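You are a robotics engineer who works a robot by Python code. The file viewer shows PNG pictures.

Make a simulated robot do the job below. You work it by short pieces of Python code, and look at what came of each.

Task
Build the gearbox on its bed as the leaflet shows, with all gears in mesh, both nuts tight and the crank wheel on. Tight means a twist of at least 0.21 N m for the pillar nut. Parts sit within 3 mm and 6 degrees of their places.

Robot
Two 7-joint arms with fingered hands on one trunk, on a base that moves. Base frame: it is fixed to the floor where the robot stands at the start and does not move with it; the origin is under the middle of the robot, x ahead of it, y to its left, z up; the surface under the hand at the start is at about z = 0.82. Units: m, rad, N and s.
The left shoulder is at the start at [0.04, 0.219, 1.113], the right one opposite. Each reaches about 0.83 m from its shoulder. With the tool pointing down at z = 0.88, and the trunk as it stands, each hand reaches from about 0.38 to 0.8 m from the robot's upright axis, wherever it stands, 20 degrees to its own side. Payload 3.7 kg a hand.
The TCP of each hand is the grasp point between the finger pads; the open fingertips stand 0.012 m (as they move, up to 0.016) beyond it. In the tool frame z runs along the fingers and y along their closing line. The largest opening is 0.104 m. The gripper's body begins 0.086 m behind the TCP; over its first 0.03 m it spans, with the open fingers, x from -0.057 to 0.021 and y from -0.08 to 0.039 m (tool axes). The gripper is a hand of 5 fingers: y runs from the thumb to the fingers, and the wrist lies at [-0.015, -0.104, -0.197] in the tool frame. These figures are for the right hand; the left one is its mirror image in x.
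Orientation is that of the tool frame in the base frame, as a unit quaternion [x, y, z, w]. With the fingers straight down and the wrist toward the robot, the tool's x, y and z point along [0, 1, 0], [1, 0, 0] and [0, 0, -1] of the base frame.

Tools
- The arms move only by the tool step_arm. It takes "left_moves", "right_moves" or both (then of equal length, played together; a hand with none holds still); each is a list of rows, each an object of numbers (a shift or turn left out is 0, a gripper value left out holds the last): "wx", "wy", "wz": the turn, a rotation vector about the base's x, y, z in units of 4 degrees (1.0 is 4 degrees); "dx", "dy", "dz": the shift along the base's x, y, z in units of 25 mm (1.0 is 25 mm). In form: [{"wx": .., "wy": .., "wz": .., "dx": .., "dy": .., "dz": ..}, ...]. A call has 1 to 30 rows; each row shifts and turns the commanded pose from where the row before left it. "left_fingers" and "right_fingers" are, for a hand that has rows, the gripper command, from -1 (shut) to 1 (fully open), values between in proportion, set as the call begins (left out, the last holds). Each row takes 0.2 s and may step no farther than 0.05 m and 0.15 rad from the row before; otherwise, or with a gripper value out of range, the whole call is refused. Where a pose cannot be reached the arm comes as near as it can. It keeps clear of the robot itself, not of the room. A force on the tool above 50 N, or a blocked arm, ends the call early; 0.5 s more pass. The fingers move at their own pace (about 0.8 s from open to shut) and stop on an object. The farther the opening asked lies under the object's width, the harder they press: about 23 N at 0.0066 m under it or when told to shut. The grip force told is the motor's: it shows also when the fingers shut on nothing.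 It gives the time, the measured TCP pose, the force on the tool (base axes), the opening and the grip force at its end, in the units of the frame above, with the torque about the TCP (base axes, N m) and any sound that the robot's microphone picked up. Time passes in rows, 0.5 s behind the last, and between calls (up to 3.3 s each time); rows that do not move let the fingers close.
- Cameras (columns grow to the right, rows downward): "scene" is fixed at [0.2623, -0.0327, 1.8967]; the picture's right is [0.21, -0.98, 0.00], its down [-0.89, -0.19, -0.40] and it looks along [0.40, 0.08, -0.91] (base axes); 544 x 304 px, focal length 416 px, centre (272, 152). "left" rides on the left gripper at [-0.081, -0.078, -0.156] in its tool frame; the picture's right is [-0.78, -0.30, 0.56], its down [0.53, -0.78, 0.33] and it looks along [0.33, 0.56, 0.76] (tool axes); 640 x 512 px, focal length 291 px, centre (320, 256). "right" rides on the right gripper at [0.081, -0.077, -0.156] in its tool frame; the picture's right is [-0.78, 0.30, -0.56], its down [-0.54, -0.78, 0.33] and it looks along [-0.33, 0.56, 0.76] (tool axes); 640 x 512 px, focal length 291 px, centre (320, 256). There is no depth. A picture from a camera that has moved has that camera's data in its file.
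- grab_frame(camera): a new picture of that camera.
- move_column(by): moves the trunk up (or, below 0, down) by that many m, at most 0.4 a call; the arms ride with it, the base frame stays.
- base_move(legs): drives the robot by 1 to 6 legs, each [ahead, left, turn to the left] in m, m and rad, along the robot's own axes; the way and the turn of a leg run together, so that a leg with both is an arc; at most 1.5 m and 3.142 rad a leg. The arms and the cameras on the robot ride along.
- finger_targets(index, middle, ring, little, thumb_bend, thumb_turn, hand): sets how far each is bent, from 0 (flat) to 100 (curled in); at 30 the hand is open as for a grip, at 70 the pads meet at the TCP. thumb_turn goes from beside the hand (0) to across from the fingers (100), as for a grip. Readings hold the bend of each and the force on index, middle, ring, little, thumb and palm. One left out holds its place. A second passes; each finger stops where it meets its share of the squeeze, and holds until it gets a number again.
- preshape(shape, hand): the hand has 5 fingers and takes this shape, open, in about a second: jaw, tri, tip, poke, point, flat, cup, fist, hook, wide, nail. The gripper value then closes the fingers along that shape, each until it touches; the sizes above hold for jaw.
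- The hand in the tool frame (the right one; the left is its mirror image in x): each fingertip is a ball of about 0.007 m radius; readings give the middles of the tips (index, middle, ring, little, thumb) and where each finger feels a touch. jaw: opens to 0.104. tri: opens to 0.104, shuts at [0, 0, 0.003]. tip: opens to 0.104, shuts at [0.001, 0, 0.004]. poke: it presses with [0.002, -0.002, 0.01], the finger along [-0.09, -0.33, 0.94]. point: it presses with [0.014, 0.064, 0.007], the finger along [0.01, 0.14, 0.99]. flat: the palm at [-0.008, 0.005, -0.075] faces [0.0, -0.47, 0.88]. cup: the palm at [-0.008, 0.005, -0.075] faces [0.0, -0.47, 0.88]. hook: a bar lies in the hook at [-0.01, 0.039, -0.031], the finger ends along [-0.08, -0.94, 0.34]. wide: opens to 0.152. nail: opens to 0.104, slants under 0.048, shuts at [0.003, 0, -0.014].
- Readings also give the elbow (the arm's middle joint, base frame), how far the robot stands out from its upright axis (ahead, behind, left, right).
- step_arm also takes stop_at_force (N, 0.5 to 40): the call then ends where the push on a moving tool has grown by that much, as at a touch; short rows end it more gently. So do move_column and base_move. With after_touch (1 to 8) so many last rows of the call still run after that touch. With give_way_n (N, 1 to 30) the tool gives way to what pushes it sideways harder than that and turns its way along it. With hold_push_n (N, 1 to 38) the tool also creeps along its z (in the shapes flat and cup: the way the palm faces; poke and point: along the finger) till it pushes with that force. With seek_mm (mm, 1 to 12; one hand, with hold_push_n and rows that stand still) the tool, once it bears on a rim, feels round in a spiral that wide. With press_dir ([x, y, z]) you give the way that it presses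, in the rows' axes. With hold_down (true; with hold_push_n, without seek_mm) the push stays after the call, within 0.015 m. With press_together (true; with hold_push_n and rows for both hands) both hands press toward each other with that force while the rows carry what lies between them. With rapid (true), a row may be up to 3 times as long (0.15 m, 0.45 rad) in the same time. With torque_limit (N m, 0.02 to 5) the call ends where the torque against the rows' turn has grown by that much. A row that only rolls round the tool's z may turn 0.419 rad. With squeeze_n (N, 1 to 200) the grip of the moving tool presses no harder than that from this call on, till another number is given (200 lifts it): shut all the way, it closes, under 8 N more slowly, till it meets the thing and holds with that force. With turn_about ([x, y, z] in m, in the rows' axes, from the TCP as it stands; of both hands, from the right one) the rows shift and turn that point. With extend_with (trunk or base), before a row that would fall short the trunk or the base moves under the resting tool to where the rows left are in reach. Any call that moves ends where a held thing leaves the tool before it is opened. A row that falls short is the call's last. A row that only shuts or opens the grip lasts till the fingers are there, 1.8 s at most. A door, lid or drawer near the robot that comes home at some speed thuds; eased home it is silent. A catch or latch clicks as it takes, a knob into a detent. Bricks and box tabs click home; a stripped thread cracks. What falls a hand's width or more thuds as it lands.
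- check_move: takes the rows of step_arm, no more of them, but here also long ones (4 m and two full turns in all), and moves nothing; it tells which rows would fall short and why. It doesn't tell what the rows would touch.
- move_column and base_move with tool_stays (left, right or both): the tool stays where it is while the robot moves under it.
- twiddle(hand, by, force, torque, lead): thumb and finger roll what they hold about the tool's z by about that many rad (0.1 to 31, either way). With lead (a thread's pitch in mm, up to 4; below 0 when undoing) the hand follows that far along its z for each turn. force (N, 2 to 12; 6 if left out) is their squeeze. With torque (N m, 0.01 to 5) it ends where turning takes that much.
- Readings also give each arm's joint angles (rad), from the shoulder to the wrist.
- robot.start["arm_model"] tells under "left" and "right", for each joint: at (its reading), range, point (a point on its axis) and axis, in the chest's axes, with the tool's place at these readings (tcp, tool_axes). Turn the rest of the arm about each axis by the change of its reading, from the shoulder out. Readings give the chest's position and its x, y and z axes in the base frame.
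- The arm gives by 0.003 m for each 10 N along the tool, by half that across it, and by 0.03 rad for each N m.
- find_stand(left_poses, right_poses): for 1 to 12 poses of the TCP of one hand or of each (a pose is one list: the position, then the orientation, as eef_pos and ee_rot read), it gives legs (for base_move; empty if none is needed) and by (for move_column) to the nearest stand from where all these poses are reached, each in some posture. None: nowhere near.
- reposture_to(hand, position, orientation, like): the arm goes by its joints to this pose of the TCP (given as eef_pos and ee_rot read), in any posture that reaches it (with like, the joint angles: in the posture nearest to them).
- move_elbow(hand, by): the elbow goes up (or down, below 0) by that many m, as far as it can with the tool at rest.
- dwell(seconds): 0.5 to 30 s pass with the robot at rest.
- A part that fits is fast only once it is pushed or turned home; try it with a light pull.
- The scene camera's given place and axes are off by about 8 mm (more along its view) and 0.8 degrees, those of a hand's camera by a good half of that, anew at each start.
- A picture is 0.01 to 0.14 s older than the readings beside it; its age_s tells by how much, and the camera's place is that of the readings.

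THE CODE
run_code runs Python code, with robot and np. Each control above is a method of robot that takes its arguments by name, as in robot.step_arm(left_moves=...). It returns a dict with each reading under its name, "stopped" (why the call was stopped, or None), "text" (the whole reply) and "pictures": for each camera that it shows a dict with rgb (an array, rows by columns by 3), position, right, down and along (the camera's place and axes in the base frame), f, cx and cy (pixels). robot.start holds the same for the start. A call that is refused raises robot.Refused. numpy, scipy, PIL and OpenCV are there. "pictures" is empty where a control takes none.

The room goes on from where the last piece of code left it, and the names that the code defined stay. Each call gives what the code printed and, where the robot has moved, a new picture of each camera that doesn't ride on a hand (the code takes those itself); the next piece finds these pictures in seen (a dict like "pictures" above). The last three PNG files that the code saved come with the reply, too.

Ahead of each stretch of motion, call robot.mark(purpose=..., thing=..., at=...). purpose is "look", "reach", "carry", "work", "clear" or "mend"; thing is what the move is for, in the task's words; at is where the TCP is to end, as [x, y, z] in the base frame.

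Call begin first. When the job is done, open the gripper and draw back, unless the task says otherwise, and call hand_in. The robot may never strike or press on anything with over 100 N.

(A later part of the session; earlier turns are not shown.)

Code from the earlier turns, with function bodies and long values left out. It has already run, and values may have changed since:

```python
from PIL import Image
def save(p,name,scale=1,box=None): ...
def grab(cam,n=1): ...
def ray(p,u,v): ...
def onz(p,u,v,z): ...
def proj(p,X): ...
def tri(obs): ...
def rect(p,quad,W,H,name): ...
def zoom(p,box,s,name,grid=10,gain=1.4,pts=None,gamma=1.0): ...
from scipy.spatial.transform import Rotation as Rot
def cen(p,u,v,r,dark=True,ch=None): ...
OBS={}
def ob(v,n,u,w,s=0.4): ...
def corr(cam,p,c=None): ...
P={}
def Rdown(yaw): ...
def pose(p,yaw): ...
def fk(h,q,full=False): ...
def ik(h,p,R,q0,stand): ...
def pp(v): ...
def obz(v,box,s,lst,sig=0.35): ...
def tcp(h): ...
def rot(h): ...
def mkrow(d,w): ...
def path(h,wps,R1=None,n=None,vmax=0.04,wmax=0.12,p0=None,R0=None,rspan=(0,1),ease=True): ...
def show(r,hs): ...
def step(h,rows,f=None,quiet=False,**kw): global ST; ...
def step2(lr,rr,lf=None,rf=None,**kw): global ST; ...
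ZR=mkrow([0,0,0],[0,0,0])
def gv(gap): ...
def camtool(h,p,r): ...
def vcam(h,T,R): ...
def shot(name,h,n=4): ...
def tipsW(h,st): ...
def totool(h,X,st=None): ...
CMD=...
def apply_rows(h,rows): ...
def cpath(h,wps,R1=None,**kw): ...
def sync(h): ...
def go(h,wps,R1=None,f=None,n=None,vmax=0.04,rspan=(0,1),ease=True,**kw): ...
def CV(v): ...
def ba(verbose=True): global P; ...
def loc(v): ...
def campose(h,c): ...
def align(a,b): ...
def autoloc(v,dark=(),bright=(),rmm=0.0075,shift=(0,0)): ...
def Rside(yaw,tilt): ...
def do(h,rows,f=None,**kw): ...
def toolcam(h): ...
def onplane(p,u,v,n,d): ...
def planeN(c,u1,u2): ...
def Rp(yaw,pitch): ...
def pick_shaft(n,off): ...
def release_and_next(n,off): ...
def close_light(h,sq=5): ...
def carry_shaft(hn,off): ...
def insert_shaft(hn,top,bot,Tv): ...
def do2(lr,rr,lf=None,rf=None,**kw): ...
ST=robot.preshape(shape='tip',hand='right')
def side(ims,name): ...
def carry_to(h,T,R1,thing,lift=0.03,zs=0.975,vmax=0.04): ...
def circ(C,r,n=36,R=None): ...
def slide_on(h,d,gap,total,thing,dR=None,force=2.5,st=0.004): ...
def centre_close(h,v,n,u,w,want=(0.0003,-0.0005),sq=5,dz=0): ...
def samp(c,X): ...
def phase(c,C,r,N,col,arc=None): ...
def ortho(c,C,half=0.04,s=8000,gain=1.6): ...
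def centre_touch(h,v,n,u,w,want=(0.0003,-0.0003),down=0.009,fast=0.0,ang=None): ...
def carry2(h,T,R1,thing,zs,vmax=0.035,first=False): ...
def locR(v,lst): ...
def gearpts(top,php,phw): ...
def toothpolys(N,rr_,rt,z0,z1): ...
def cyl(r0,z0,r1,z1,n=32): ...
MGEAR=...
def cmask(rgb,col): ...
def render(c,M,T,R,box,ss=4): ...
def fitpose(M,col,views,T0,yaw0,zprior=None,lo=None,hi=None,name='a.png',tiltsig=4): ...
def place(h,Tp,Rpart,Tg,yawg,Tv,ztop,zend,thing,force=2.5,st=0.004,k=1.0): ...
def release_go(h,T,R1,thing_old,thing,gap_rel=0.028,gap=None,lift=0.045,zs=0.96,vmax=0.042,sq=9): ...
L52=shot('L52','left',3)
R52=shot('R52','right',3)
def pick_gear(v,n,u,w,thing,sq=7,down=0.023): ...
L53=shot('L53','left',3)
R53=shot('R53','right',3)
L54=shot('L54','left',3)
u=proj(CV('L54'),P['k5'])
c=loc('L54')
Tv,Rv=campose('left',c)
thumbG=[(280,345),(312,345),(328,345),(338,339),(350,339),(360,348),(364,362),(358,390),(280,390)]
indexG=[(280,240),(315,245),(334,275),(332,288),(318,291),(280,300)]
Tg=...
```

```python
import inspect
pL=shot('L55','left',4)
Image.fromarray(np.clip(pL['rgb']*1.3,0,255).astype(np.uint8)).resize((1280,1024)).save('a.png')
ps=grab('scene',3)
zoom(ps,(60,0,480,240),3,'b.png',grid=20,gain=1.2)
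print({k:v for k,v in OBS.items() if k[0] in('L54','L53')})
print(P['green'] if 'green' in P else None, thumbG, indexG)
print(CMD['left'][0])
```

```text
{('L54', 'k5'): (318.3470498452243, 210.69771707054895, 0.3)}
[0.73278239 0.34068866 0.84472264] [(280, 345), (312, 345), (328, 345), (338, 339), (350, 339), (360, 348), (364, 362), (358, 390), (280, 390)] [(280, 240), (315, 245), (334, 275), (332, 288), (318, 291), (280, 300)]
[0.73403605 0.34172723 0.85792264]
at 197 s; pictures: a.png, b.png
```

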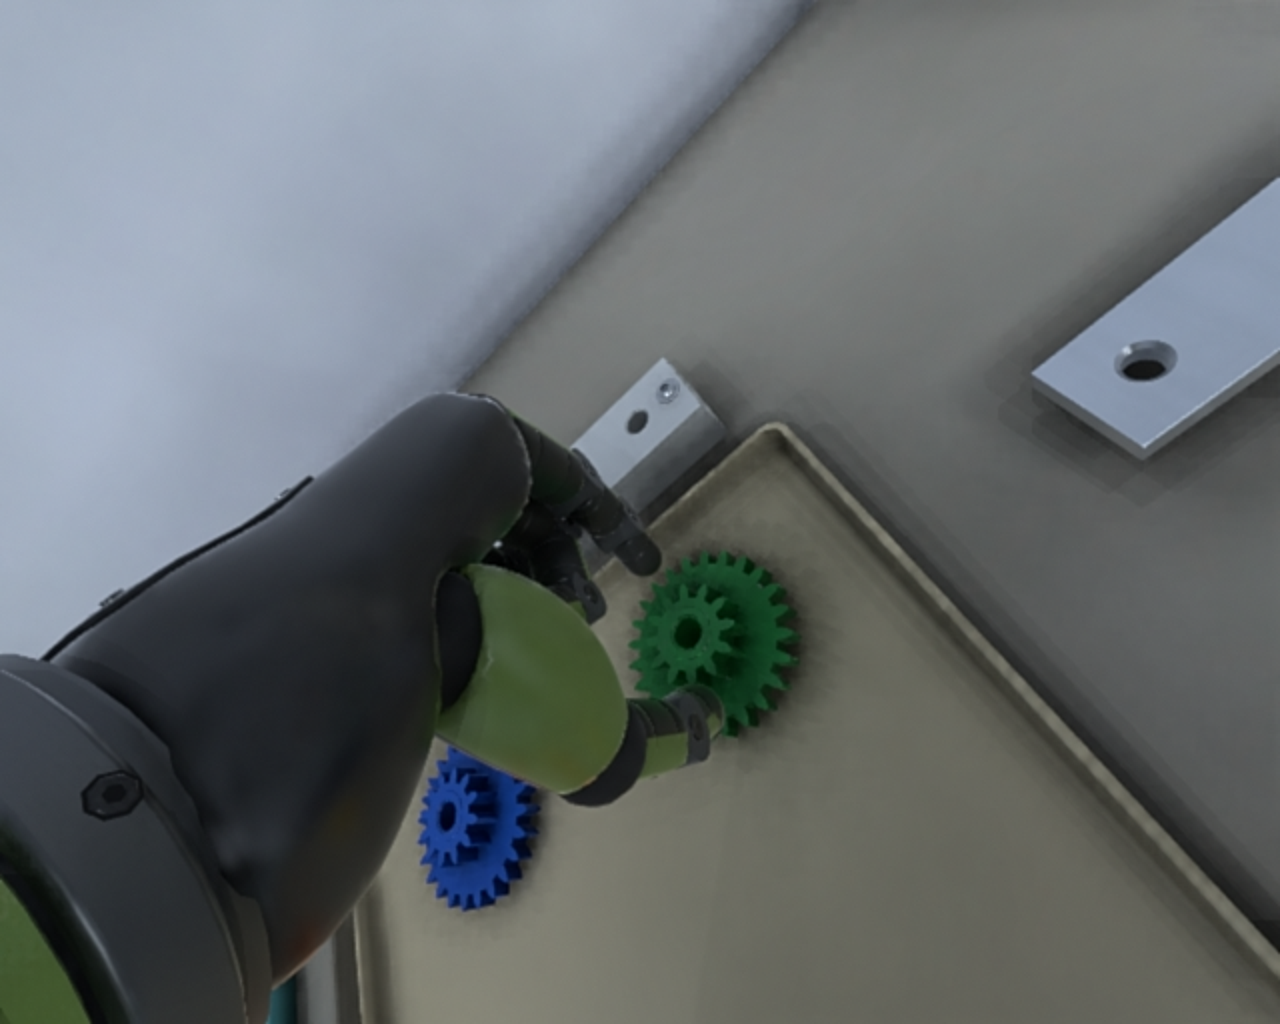

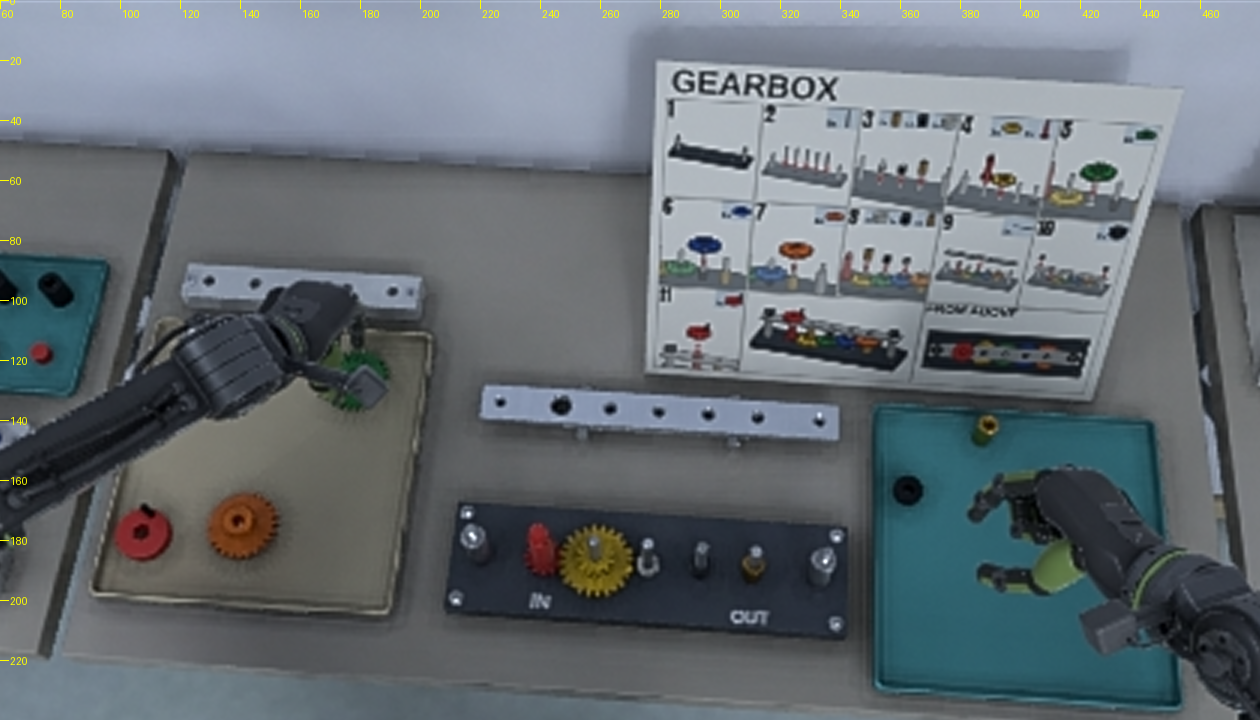

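```python
T=np.array([0.7346,0.3412,0.8460])
robot.mark(purpose='mend',thing='green gear',at=T.tolist())
d=T-CMD['left'][0]
rows=[mkrow([d[0],d[1],-0.003],[0,0,0]),mkrow([0,0,-0.003],[0,0,0]),mkrow([0,0,-0.003],[0,0,0]),mkrow([0,0,d[2]+0.009],[0,0,0])]
do('left',rows,gv(0.0348),stop_at_force=2.5)
print(ST['left_fingertips'])
print([l for l in ST['text'].split('\n') if 'touch' in l])
pL=shot('L56','left',4)
zoom(pL,(270,240,420,390),6,'a.png')
```

```text
t=198.7 stopped=None
 left p=[0.7337, 0.34, 0.8465] rpy=[ 0.1  -1.21 -1.46] F=[-0.1, 0.5, -0.7] T=[0.0, 0.01, 0.01] gap=0.0352 grip=0.0 ff=[0.0, 0.0, 0.0, 0.1, 0.0, 0.0] q=[ 1.6   0.84 -1.85  1.6   1.08 -0.8   0.86]
  >> left joints allow a turn about the tool's z of: [1.745, -2.443]
  err [-0.9 -1.2  0.5]
[[-0.0002, 0.0247, 0.0039], [0.0093, -0.0027, -0.0467], [0.0251, -0.007, -0.0554], [0.0363, -0.0089, -0.0626], [0.0006, -0.0262, 0.0034]]
[]
at 199 s; pictures: scene, a.png
```

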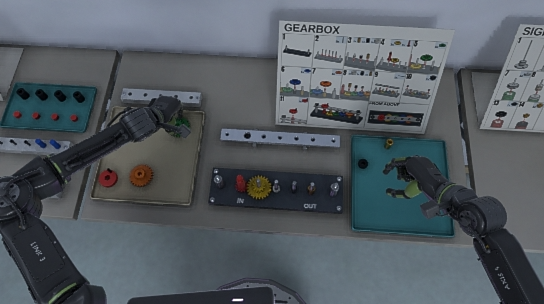

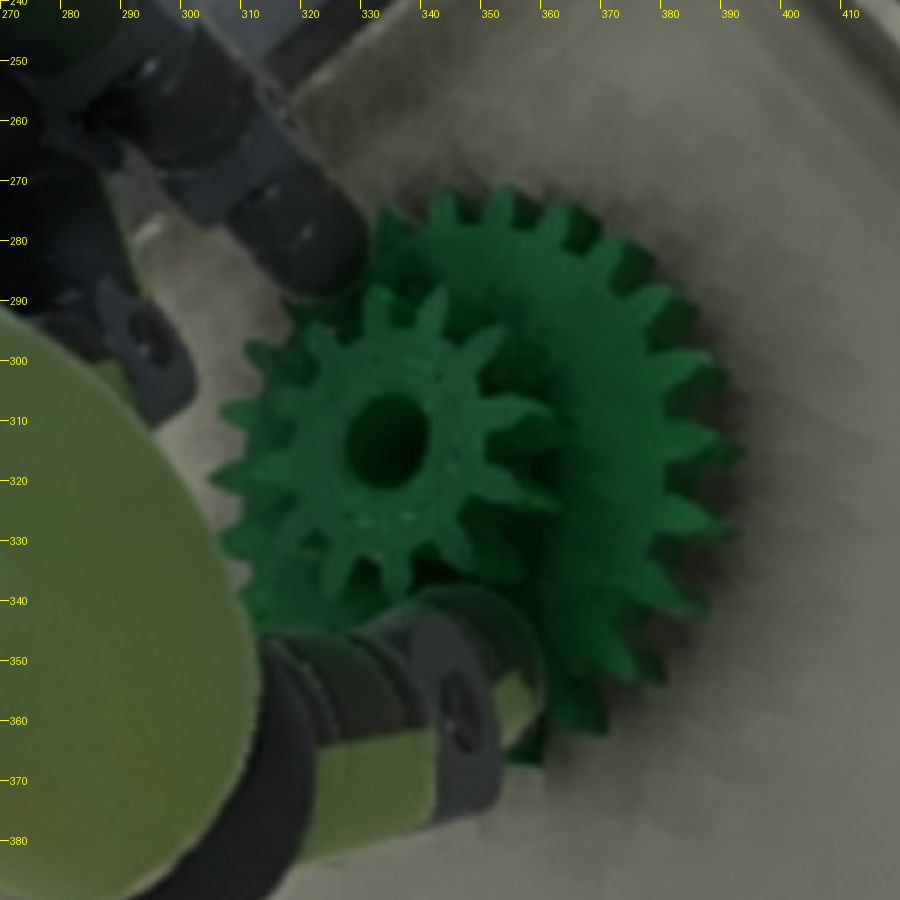

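```python
c=CV('L56');Tv,Rv=campose('left',c);print(Tv)
T_,R_,y_=fitpose(MGEAR,'green',[(c,(295,260,405,380),[thumbG,indexG])],np.array([0.7330,0.3403,0.8243]),5.0,tiltsig=0.5)
top=T_+R_.apply([0,0,0.02]);print('top in tool',Rv.inv().apply(top-Tv).round(4))
```

```text
[0.7330601  0.34007754 0.84574666]
fit [0.7332 0.3394 0.8212] tilt xy [-0.4  0.6] yaw 5.1 cost 83.3 it 7
top in tool [-0.0006  0.0003  0.0045]
at 199 s; pictures: a.png
```

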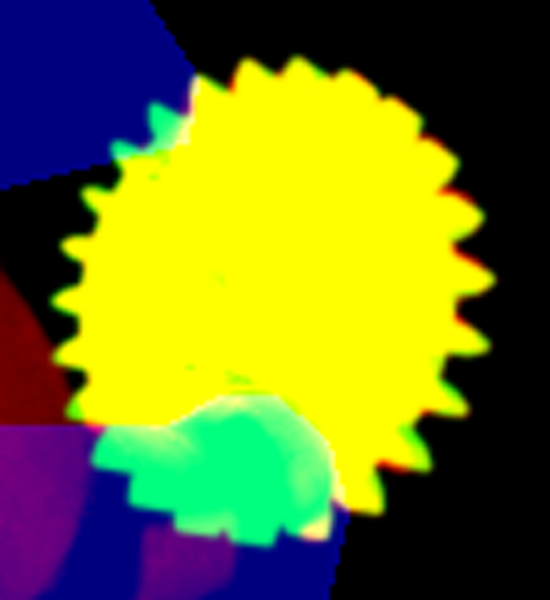

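```python
tc=toolcam('left')
for z in [0.001,0.002,0.003,0.004,0.005]:
    print(z,onz(tc,334.5,313.5,z).round(4) if True else None)
idx2=[(280,240),(315,245),(334,275),(332,288),(322,297),(280,300)]
T_,R_,y_=fitpose(MGEAR,'green',[(c,(295,260,405,380),[thumbG,idx2])],np.array([0.7330,0.3403,0.8243]),5.0,tiltsig=0.5)
top=T_+R_.apply([0,0,0.02]);print('top in tool',Rv.inv().apply(top-Tv).round(4))
c5=CV('L55');T5,R5=campose('left',c5);print(T5)
T_,R_,y_=fitpose(MGEAR,'green',[(c5,(305,265,410,380),[thumbG,idx2])],np.array([0.7330,0.3403,0.8243]),5.0,tiltsig=0.5,name='b.png')
top=T_+R_.apply([0,0,0.02]);print('top in tool',R5.inv().apply(top-T5).round(4))
```

```text
0.001 [-0.0026 -0.0019  0.001 ]
0.002 [-0.0022 -0.0014  0.002 ]
0.003 [-0.0017 -0.0009  0.003 ]
0.004 [-0.0012 -0.0005  0.004 ]
0.005 [-0.0007 -0.      0.005 ]
fit [0.7332 0.3393 0.8214] tilt xy [-0.4  0.6] yaw 5.0 cost 80.5 it 6
top in tool [-0.0006  0.0003  0.0044]
[0.73241591 0.34111558 0.85840116]
fit [0.7329 0.3402 0.8231] tilt xy [-0.4  0.4] yaw 5.0 cost 30.5 it 4
top in tool [-0.0008  0.0003  0.0153]
at 199 s; pictures: a.png, b.png
```

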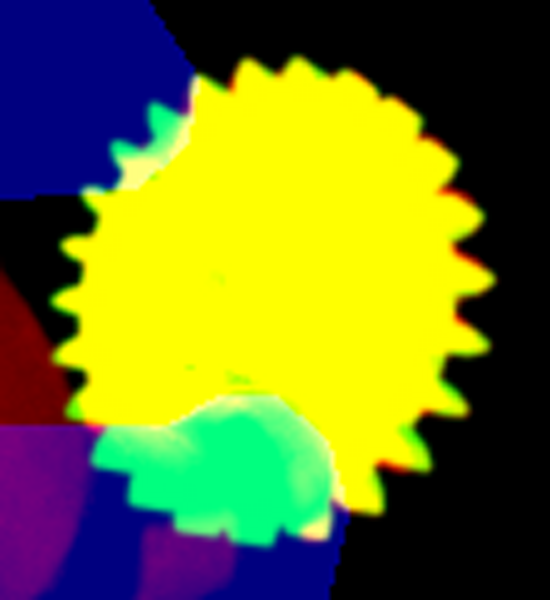

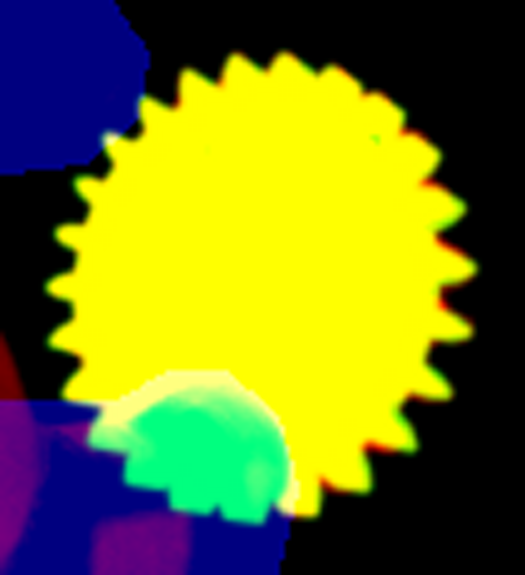

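```python
do('left',[mkrow([0,0,-0.002],[0,0,0])],stop_at_force=2.5)
do('left',[ZR],-1,squeeze_n=7)
print(ST['text'][:900])
```

```text
t=199.2 stopped=None
 left p=[0.7341, 0.34, 0.8444] rpy=[ 0.1  -1.21 -1.62] F=[-0.7, 1.0, 1.7] T=[-0.01, 0.03, 0.0] gap=0.0352 grip=0.1 ff=[0.5, 0.0, 0.0, 0.1, 1.7, 0.0] q=[ 1.6   0.84 -1.85  1.6   1.08 -0.8   0.86]
  >> left_touch: [[-0.0018, 0.0258, 0.0118], -, -, -, [-0.0014, -0.0266, 0.0111]]
  >> left joints allow a turn about the tool's z of: [1.745, -2.443]
  err [-0.5 -1.2  0.4]
t=199.8 stopped=None
 left p=[0.7338, 0.3398, 0.8445] rpy=[-0.06 -1.38 -1.46] F=[-1.2, -0.4, 2.4] T=[-0.01, 0.01, 0.01] gap=0.0296 grip=7.3 ff=[3.8, 0.0, 0.0, 0.0, 4.8, 0.0] q=[ 1.6   0.84 -1.85  1.6   1.08 -0.8   0.86]
  >> left_mean force: [-0.01, 0.01, 2.24]
  >> left_touch: [[-0.001, 0.0193, 0.0064], -, -, -, [-0.0012, -0.0185, 0.0054]]
  >> right_mean force: [-0.02, -0.07, 0.12]
  >> left joints allow a turn about the tool's z of: [1.745, -2.443]
  err [-0.8 -1.4  0.5]
clock: 199.8
left_eef_pos: [0.7338, 0.3398, 0.8445]
left_ee_rot: [0.716, 0.698, 0.008, 0.009]
left_contact_force: [-1.2, -0.4, 2.4]
left_mean force: [-0.01, 0.01, 2.24]
left_ft_torque: [-0.01, 0.01, 0.01]
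left_finger_gap: 0.0296
left_grasp_force: 7.3
left_shape: tip
left_bend: [58.0, 93.0, 96.0, 97.0, 59.0, 100.0]
left_finger forces: [3.8, 0.0, 0.0, 0.0, 4.8, 0.0]
left_fingertips: [[0.0001, 0.0221, 0.0036], [0.0091, -0.0023, -0.0486], [0.0245, -0.0069, -0.0567], [0.0363, -0.0081, -0.0631], [-0.0001, -0.0212, 0.0029]]
left_touch: [[-0.001, 0.0193, 0.0064], -, -, -, [-0.0012, -0.0185, 0.0054]]
left_joint angles: [1.6, 0.841, -1.847, 1.6, 1.077, -0.805, 0.859]
left_elbow: [0.3843, 0.5059, 1.1145]
right_eef_pos: [0.6191, -0.2261, 0.99]
right_ee_rot: [0.56, 0.786, 0.211, -0.151]
right_contact_force: [-1.1, -0.1, -0.4]
right_mean force: [-0.02, -0.07, 0.12]
right_ft_torque: [-0.04, -0.02, 0.04
at 200 s; pictures: scene
```

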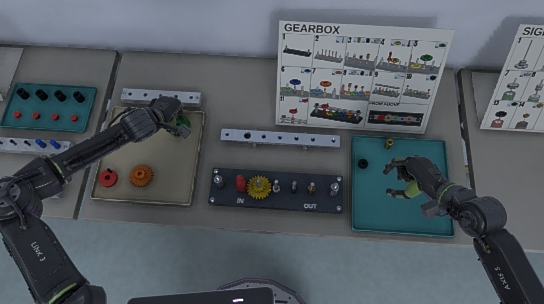

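```python
carry2('left',P['s3']+[0.0012,0.003,0.030],Rp(0.9,-1),'green gear',0.968,first=True)
pL=shot('L57','left',4);pR=shot('R57','right',4)
zoom(pL,(240,220,480,420),4,'a.png')
zoom(pR,(0,150,160,290),8,'b.png')
```

```text
t=204.7 stopped=None
 left p=[0.6002, 0.0312, 0.93] rpy=[ 0.15 -1.46  0.81] F=[0.4, 0.6, 0.0] T=[0.0, -0.02, 0.02] gap=0.0274 grip=6.9 ff=[7.0, 0.1, 0.0, 0.1, 6.3, 0.0] q=[ 1.82  0.18 -1.75  1.98  1.07 -1.44  1.76]
  >> left_touch: [[0.0003, 0.0187, 0.0031], -, -, -, [-0.0003, -0.0161, 0.004]]
  >> left joints allow a turn about the tool's z of: [4.014, -1.745]
  err [-1.  -2.  -0.7]
[-0.0004, 0.0214, 0.0043] [-0.001, -0.0206, 0.0029]
at 205 s; pictures: scene, a.png, b.png
```

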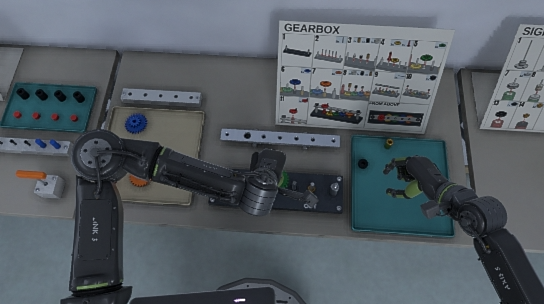

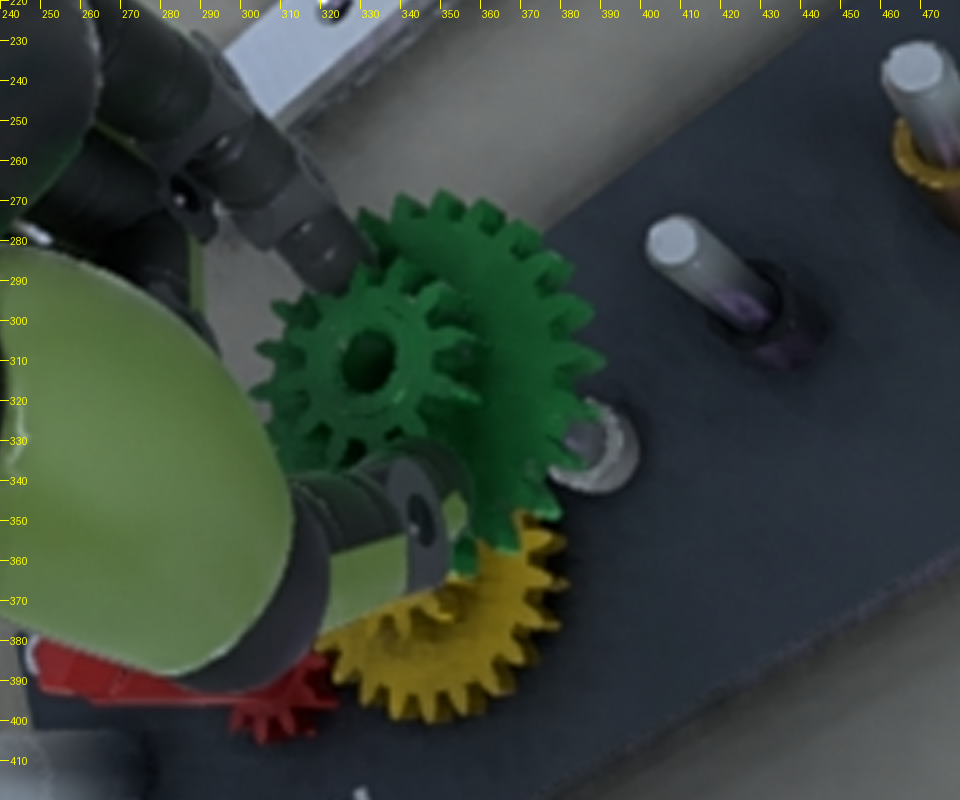

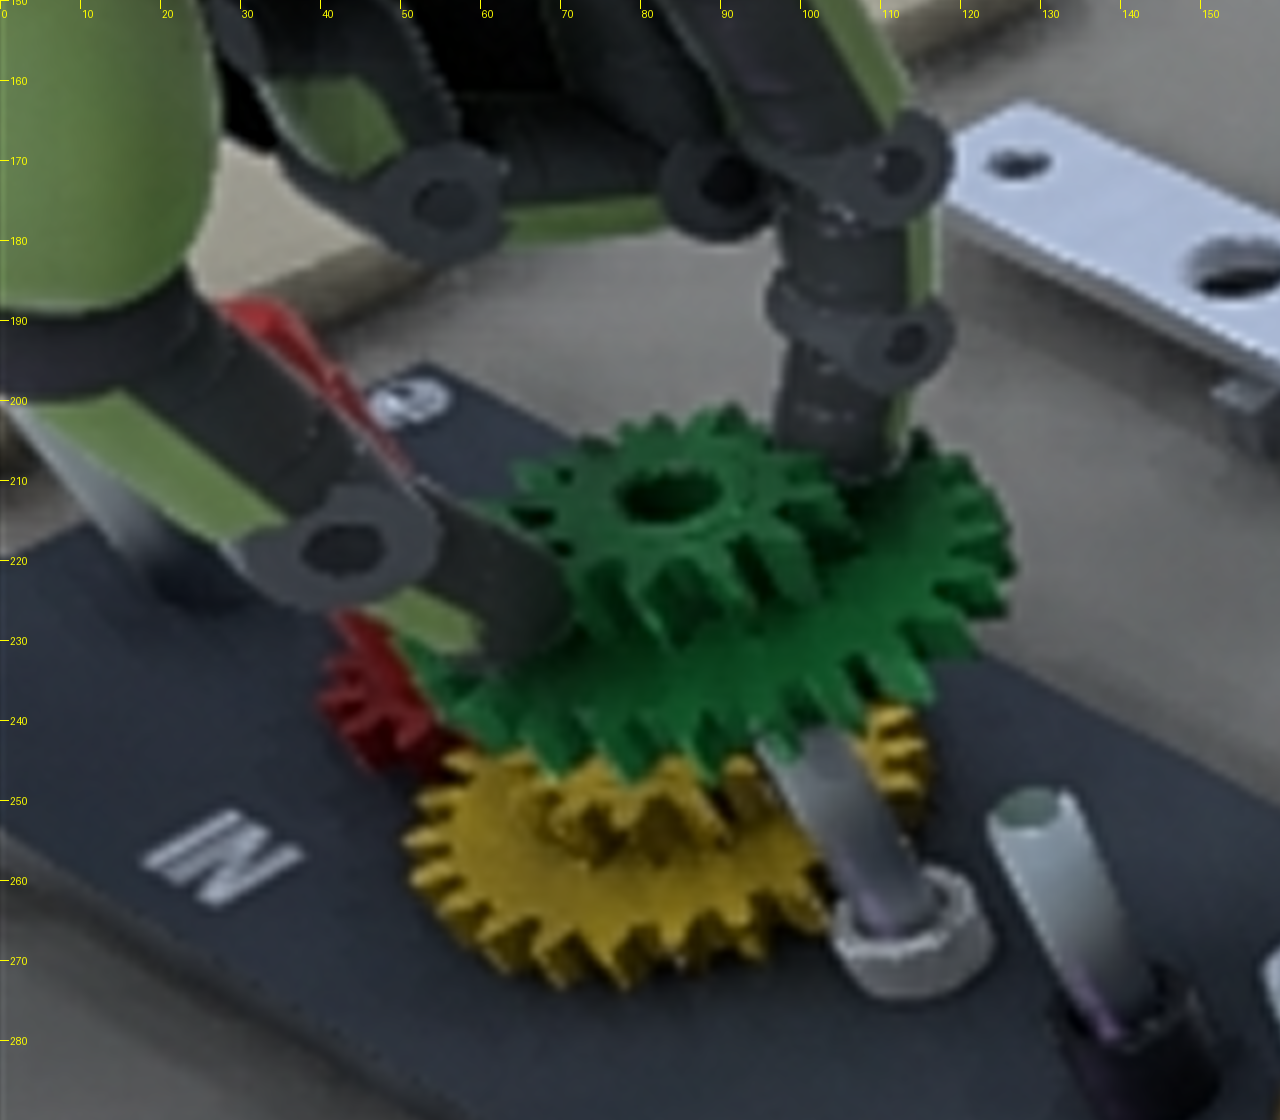

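```python
obz('L57',(240,220),4,[('s4',673,241),('s5',915,66)])
cL=CV('L57')
for n in ['bs2','bs3','bs4','bs1','p2','b2','b3','b4','b5','b6']:
    if n in P: print(n,proj(cL,P[n]).round(1))
zoom(pL,(320,90,640,512),3,'a.png',grid=20,pts=[proj(cL,P[n]) for n in P if n in ['bs2','bs3','bs4','bs1','p2','b2','b3','b4','b5','b6','s4','s5']])
cR=CV('R57')
zoom(pR,(0,130,320,400),4,'b.png',grid=20,pts=[proj(cR,P[n]) for n in P if n in ['bs2','bs3','bs4','bs1','p2','b0','b1','b2','b3','b4','b5','b6','s4','s5']])
print([ (k,v) for k,v in OBS.items() if k[0] in ('R50','R49','L49','L50')])
```

```text
bs2 [266.9 467.1]
bs3 [530.1 171.5]
bs4 [635.5 240.7]
bs1 [248.8 382.9]
p2 [553.9 159.6]
b2 [293.5 245.2]
b3 [321.1 220.5]
b4 [350.9 193.8]
b5 [383.2 165. ]
b6 [427.3 125.5]
[(('L50', 's2'), (421.2307692307692, 293.2307692307692, 0.4)), (('L50', 's3'), (470.61538461538464, 252.15384615384616, 0.4)), (('L50', 'h1'), (404.46153846153845, 344.46153846153845, 0.4)), (('L50', 'b1'), (333.38461538461536, 244.92307692307693, 0.4)), (('L50', 'q1'), (330.3076923076923, 375.0769230769231, 0.4)), (('R50', 's2'), (65.25, 216.875, 0.35)), (('R50', 's3'), (96.125, 233.375, 0.35)), (('R50', 's4'), (129.5, 251.25, 0.35)), (('R50', 'b0'), (127.625, 170.25, 0.35)), (('R50', 'bs1'), (51.125, 200.125, 0.35)), (('R50', 'bs4'), (203.94793460197144, 363.52767860858563, 0.3)), (('R50', 'bs3'), (249.96301529995966, 305.6183562072635, 0.3))]
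at 205 s; pictures: a.png, b.png
```

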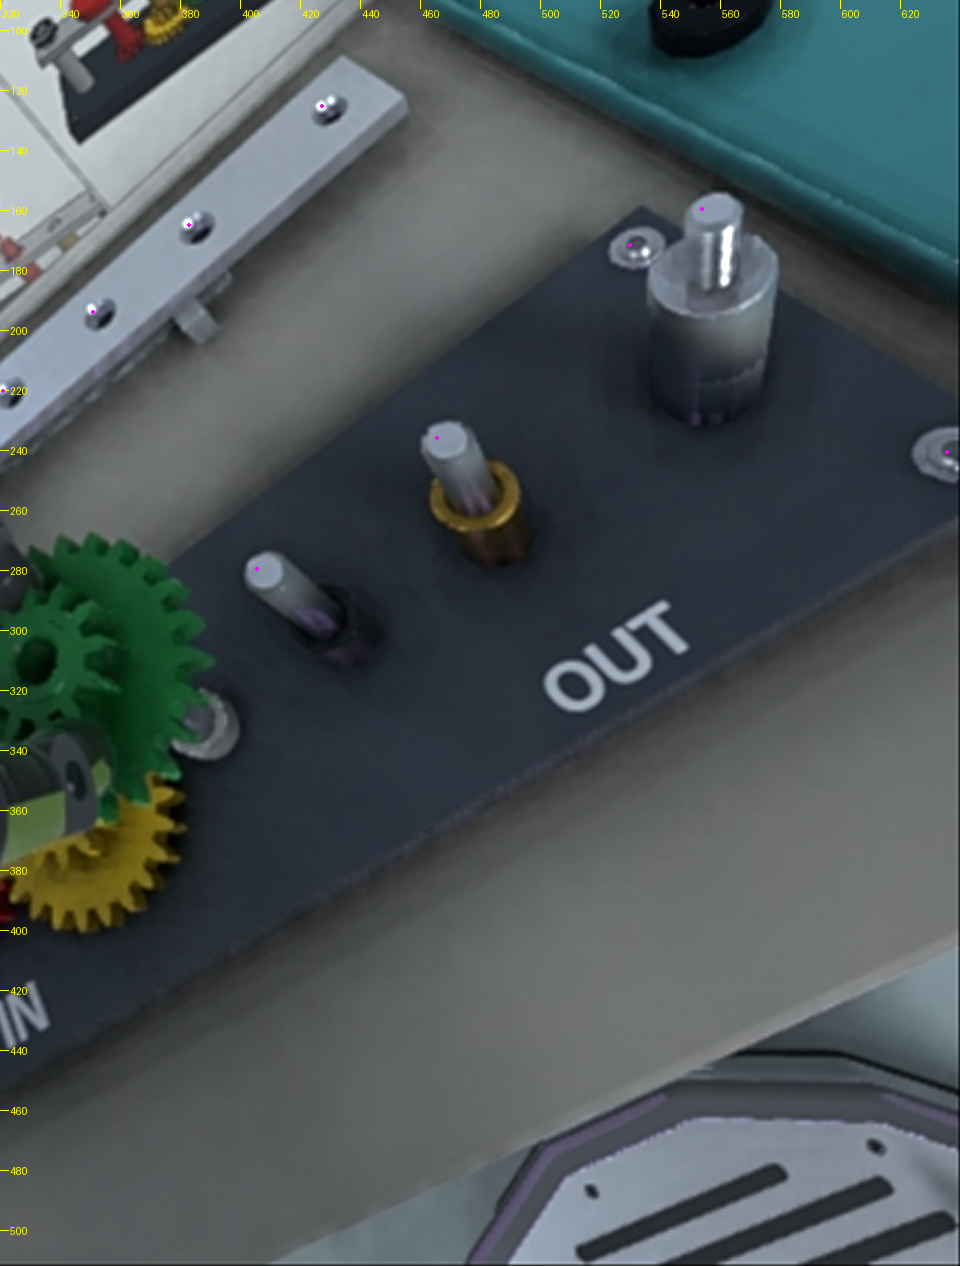

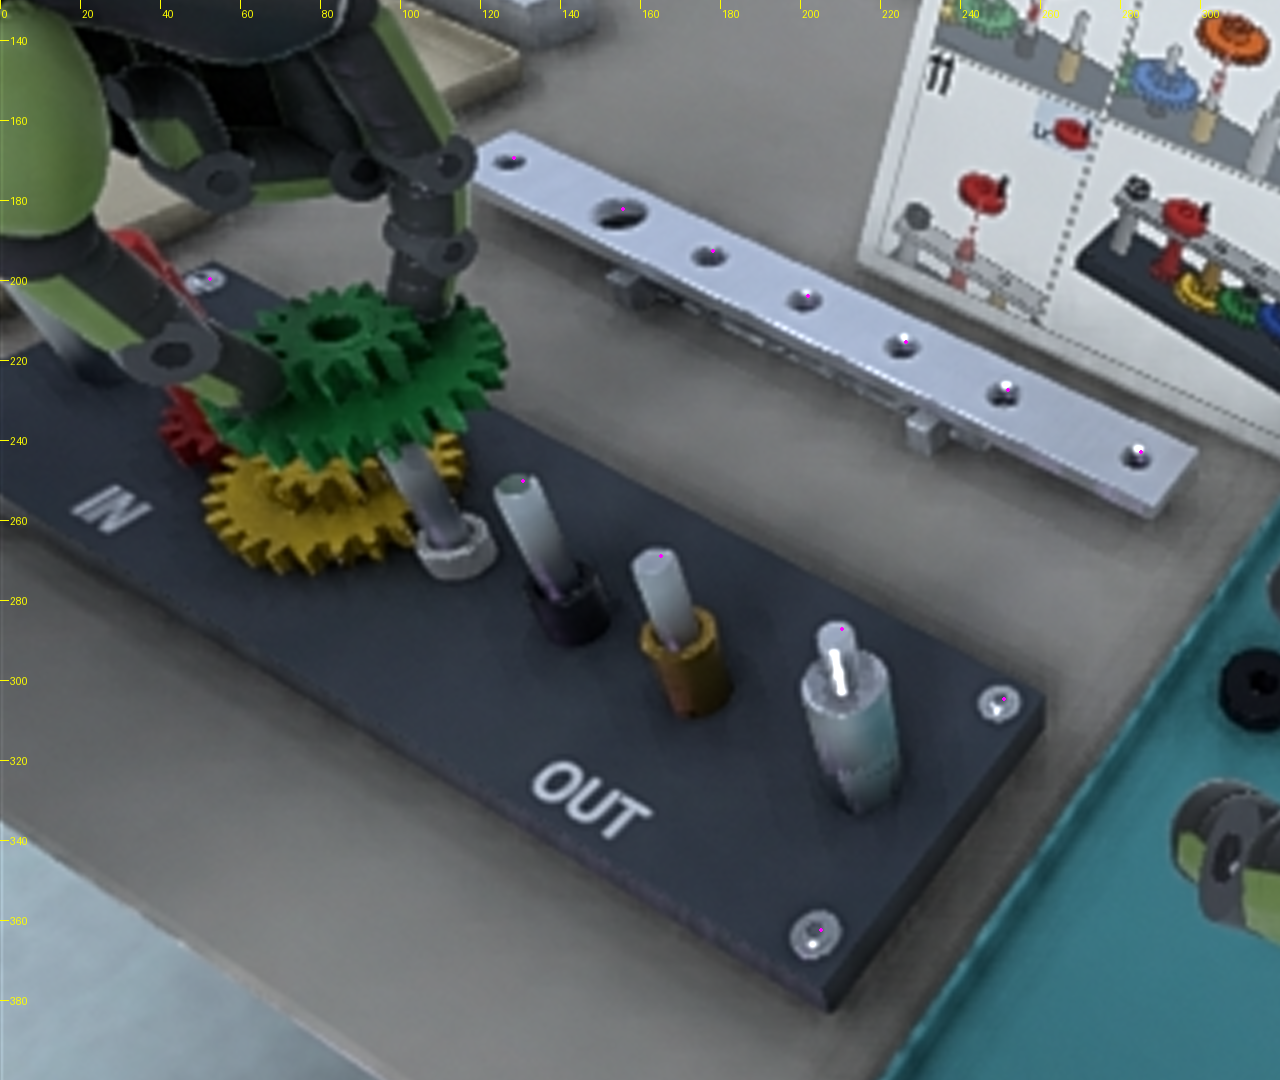

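```python
obz('L57',(320,90),3,[('p2',714,210),('bs3',637,247),('b6',329,108),('b5',196,227),('b4',99,314)],0.45)
cL=loc('L57')
cR=locR('R57',[('s4',1029,808),('b0',1019,163)]);obz('R57',(0,130),4,[('s5',654,562),('p2',836,634)],0.35);cR=loc('R57')
Tv,Rv=campose('left',cL);print('Tv',Tv.round(4),(CMD['left'][0]-Tv).round(4))
# bore centre by triangulation
uL=(240+368/4,220+361/4);uR=(669/8,150+496/8)
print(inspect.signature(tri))
X=tri([(cL,*uL),(cR,*uR)]);print(X)
```

```text
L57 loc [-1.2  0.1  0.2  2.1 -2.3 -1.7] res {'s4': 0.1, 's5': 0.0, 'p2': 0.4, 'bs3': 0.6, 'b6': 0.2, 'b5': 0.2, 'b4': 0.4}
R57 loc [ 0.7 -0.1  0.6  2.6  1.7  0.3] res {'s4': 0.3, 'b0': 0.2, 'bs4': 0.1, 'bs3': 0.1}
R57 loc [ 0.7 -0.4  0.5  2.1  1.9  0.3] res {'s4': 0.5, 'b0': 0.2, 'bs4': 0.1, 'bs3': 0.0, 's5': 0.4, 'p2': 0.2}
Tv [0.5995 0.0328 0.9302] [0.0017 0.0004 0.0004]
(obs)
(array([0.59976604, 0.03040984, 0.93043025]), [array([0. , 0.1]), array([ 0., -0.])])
at 205 s; pictures: none, as the robot has not moved
```

```python
thL=[(280,338),(312,338),(326,337),(336,329),(348,328),(358,338),(361,356),(352,362),(352,390),(280,390)]
inL=[(280,240),(315,245),(338,275),(336,287),(322,296),(280,300)]
thR=[(30,200),(52,208),(66,214),(73,222),(72,231),(62,236),(50,233),(30,228)]
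inR=[(95,190),(116,190),(116,208),(110,213),(102,210),(95,203)]
Tg,Rg,yg=fitpose(MGEAR,'green',[(cL,(295,260,400,372),[thL,inL]),(cR,(42,195,135,255),[thR,inR])],np.array([0.5998,0.0304,0.9104]),7.0)
print('top',(Tg+Rg.apply([0,0,0.02])).round(4))
print('yellow wheel',phase(cL,np.r_[P['s2'][:2],0.8512],[0.029,0.030,0.031],24,'yellow',arc=(200,40)),phase(cR,np.r_[P['s2'][:2],0.8512],[0.029,0.030,0.031],24,'yellow',arc=(215,50)))
```

```text
fit [0.6004 0.0311 0.9099] tilt xy [-1.3  1.5] yaw 9.5 cost 137.5 it 5
top [0.6009 0.0315 0.9299]
yellow wheel (np.float64(0.7842414312756879), np.float64(12.617607487998628)) (np.float64(0.427909017978321), np.float64(9.377792369213628))
at 205 s; pictures: a.png
```

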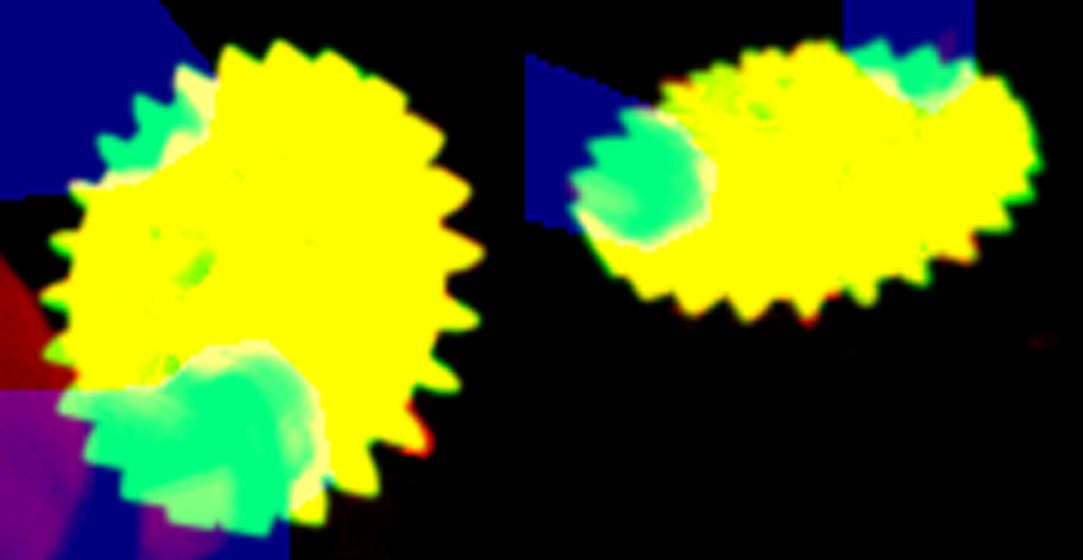

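```python
zb=place('left',np.array([0.5998,0.0305,0.910]),Rot.from_euler('zxy',[9.3,-0.6,0.7],degrees=True),P['s3'],7.0,Tv,0.9008,0.8545,'green gear')
pR=shot('R58','right',4);pL=shot('L58','left',3)
zoom(pR,(20,180,180,310),7,'b.png');zoom(pL,(240,220,480,420),4,'a.png')
```

```text
t=208.3 stopped=None
 left p=[0.5998, 0.0312, 0.8769] rpy=[ 0.59 -1.86 -1.47] F=[-0.7, 0.1, 0.7] T=[-0.01, 0.03, 0.03] gap=0.0274 grip=6.9 ff=[7.2, 0.0, 0.1, 0.1, 8.0, 0.0] q=[ 1.73  0.17 -1.85  1.98  0.92 -1.39  1.8 ]
  >> left_touch: [[-0.0001, 0.0169, 0.004], -, -, -, [-0.0005, -0.0169, 0.0043]]
  >> left joints allow a turn about the tool's z of: [1.047, -1.745]
  err [-1.4 -1.5  1.7]
part bottom at 0.8545 aim 0.8545
at 208 s; pictures: scene, b.png, a.png
```

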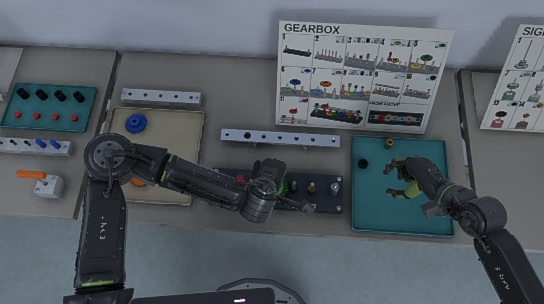

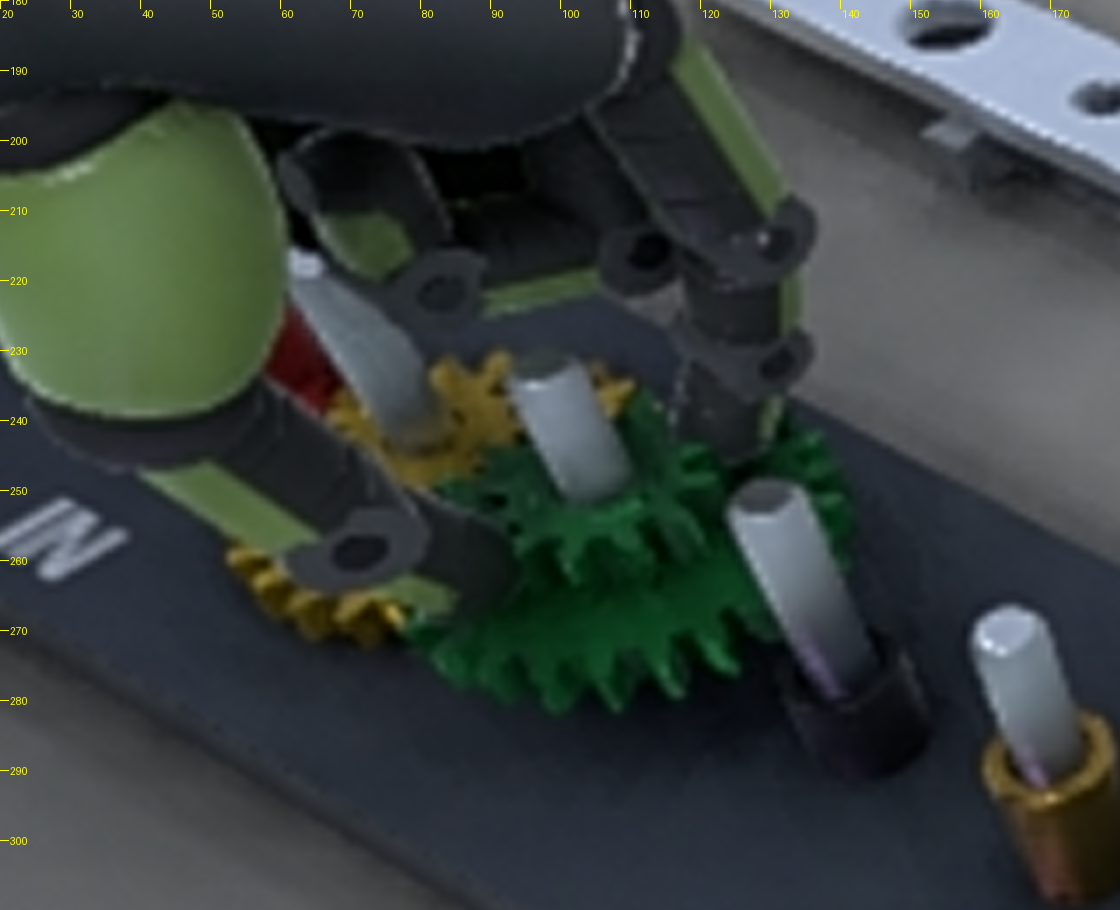

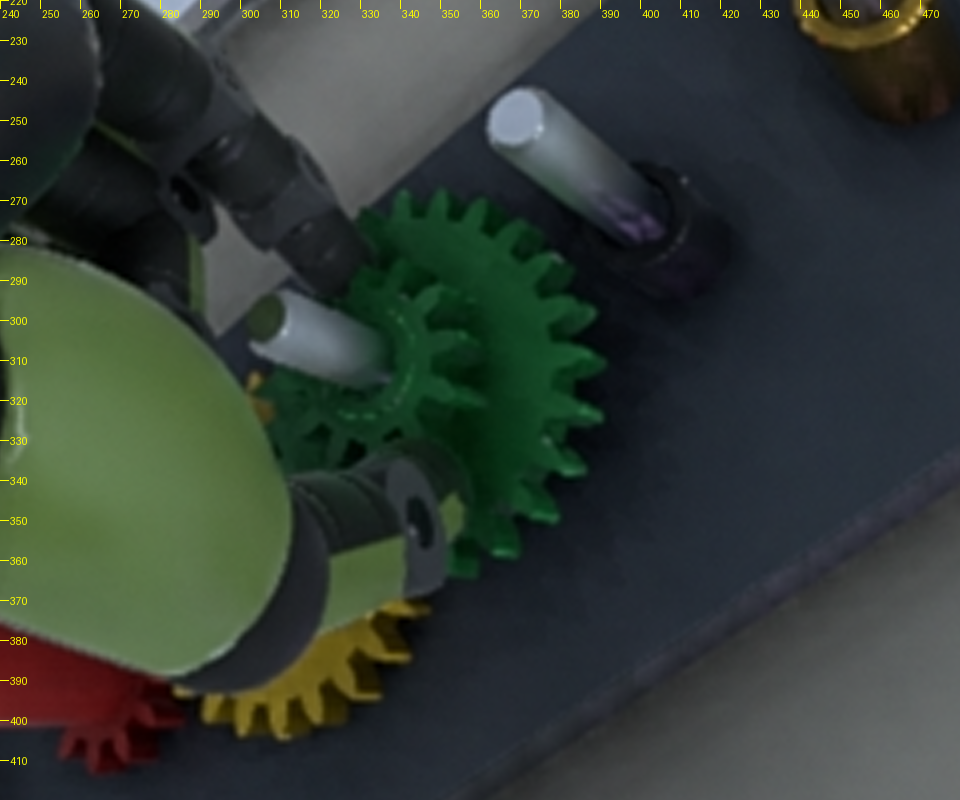

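```python
robot.mark(purpose='work',thing='green gear',at=(CMD['left'][0]-[0,0,0.004]).tolist())
do('left',[mkrow([0,0,-0.002],[0,0,0])]*2,stop_at_force=2.0)
Tb=P['blue']+[0.0012,0.0012,0.0135]
print(robot.check_move(left_moves=cpath('left',[CMD['left'][0]+[0,0,0.06],Tb+[0,0,0.05],Tb],Rp(-8.7,-1)))['text'][:400])
```

```text
t=209.1 stopped=None
 left p=[0.6001, 0.0305, 0.8714] rpy=[ 0.59 -1.86 -1.63] F=[-0.5, -0.2, 0.3] T=[-0.04, 0.01, -0.01] gap=0.0273 grip=7.1 ff=[7.1, 0.1, 0.0, 0.0, 8.3, 0.0] q=[ 1.72  0.16 -1.86  1.98  0.91 -1.39  1.81]
  >> left_touch: [[-0.0001, 0.0166, 0.0048], -, -, -, [-0.0011, -0.0163, 0.0037]]
  >> left joints allow a turn about the tool's z of: [1.047, -1.745]
  err [-1.1 -2.2  0.2]
every row is in reach
left fingertips at the last pose, as now bent (base frame): [[0.74, 0.458, 0.854], [0.717, 0.47, 0.917], [0.717, 0.487, 0.923], [0.718, 0.499, 0.929], [0.698, 0.464, 0.854]]
at 209 s; pictures: scene
```

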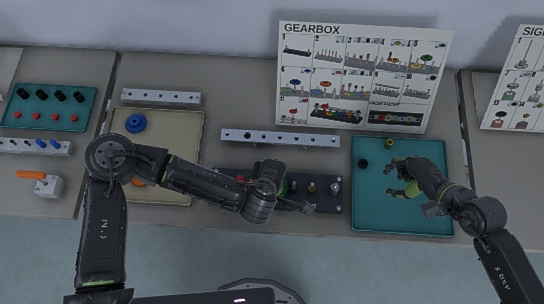

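```python
release_go('left',Tb,Rp(-8.7,-1),'green gear','blue gear',gap_rel=0.035,lift=0.052,zs=0.965)
pL=shot('L59','left',4);pR=shot('R59','right',4)
zoom(pR,(20,180,180,310),7,'b.png');zoom(pL,(240,170,480,420),4,'a.png')
```

```text
t=214.8 stopped=None
 left p=[0.719, 0.4615, 0.8569] rpy=[ 0.2  -1.53 -9.09] F=[-0.9, 0.0, -0.8] T=[0.02, 0.0, 0.01] gap=0.0358 grip=0.0 ff=[0.1, 0.0, 0.1, 0.1, 0.1, 0.0] q=[ 1.62  1.04 -1.84  1.42  1.55 -0.68  0.12]
  >> left joints allow a turn about the tool's z of: [1.222, -2.443]
  err [-1.  -1.8 -1.3]
at 215 s; pictures: scene, b.png, a.png
```

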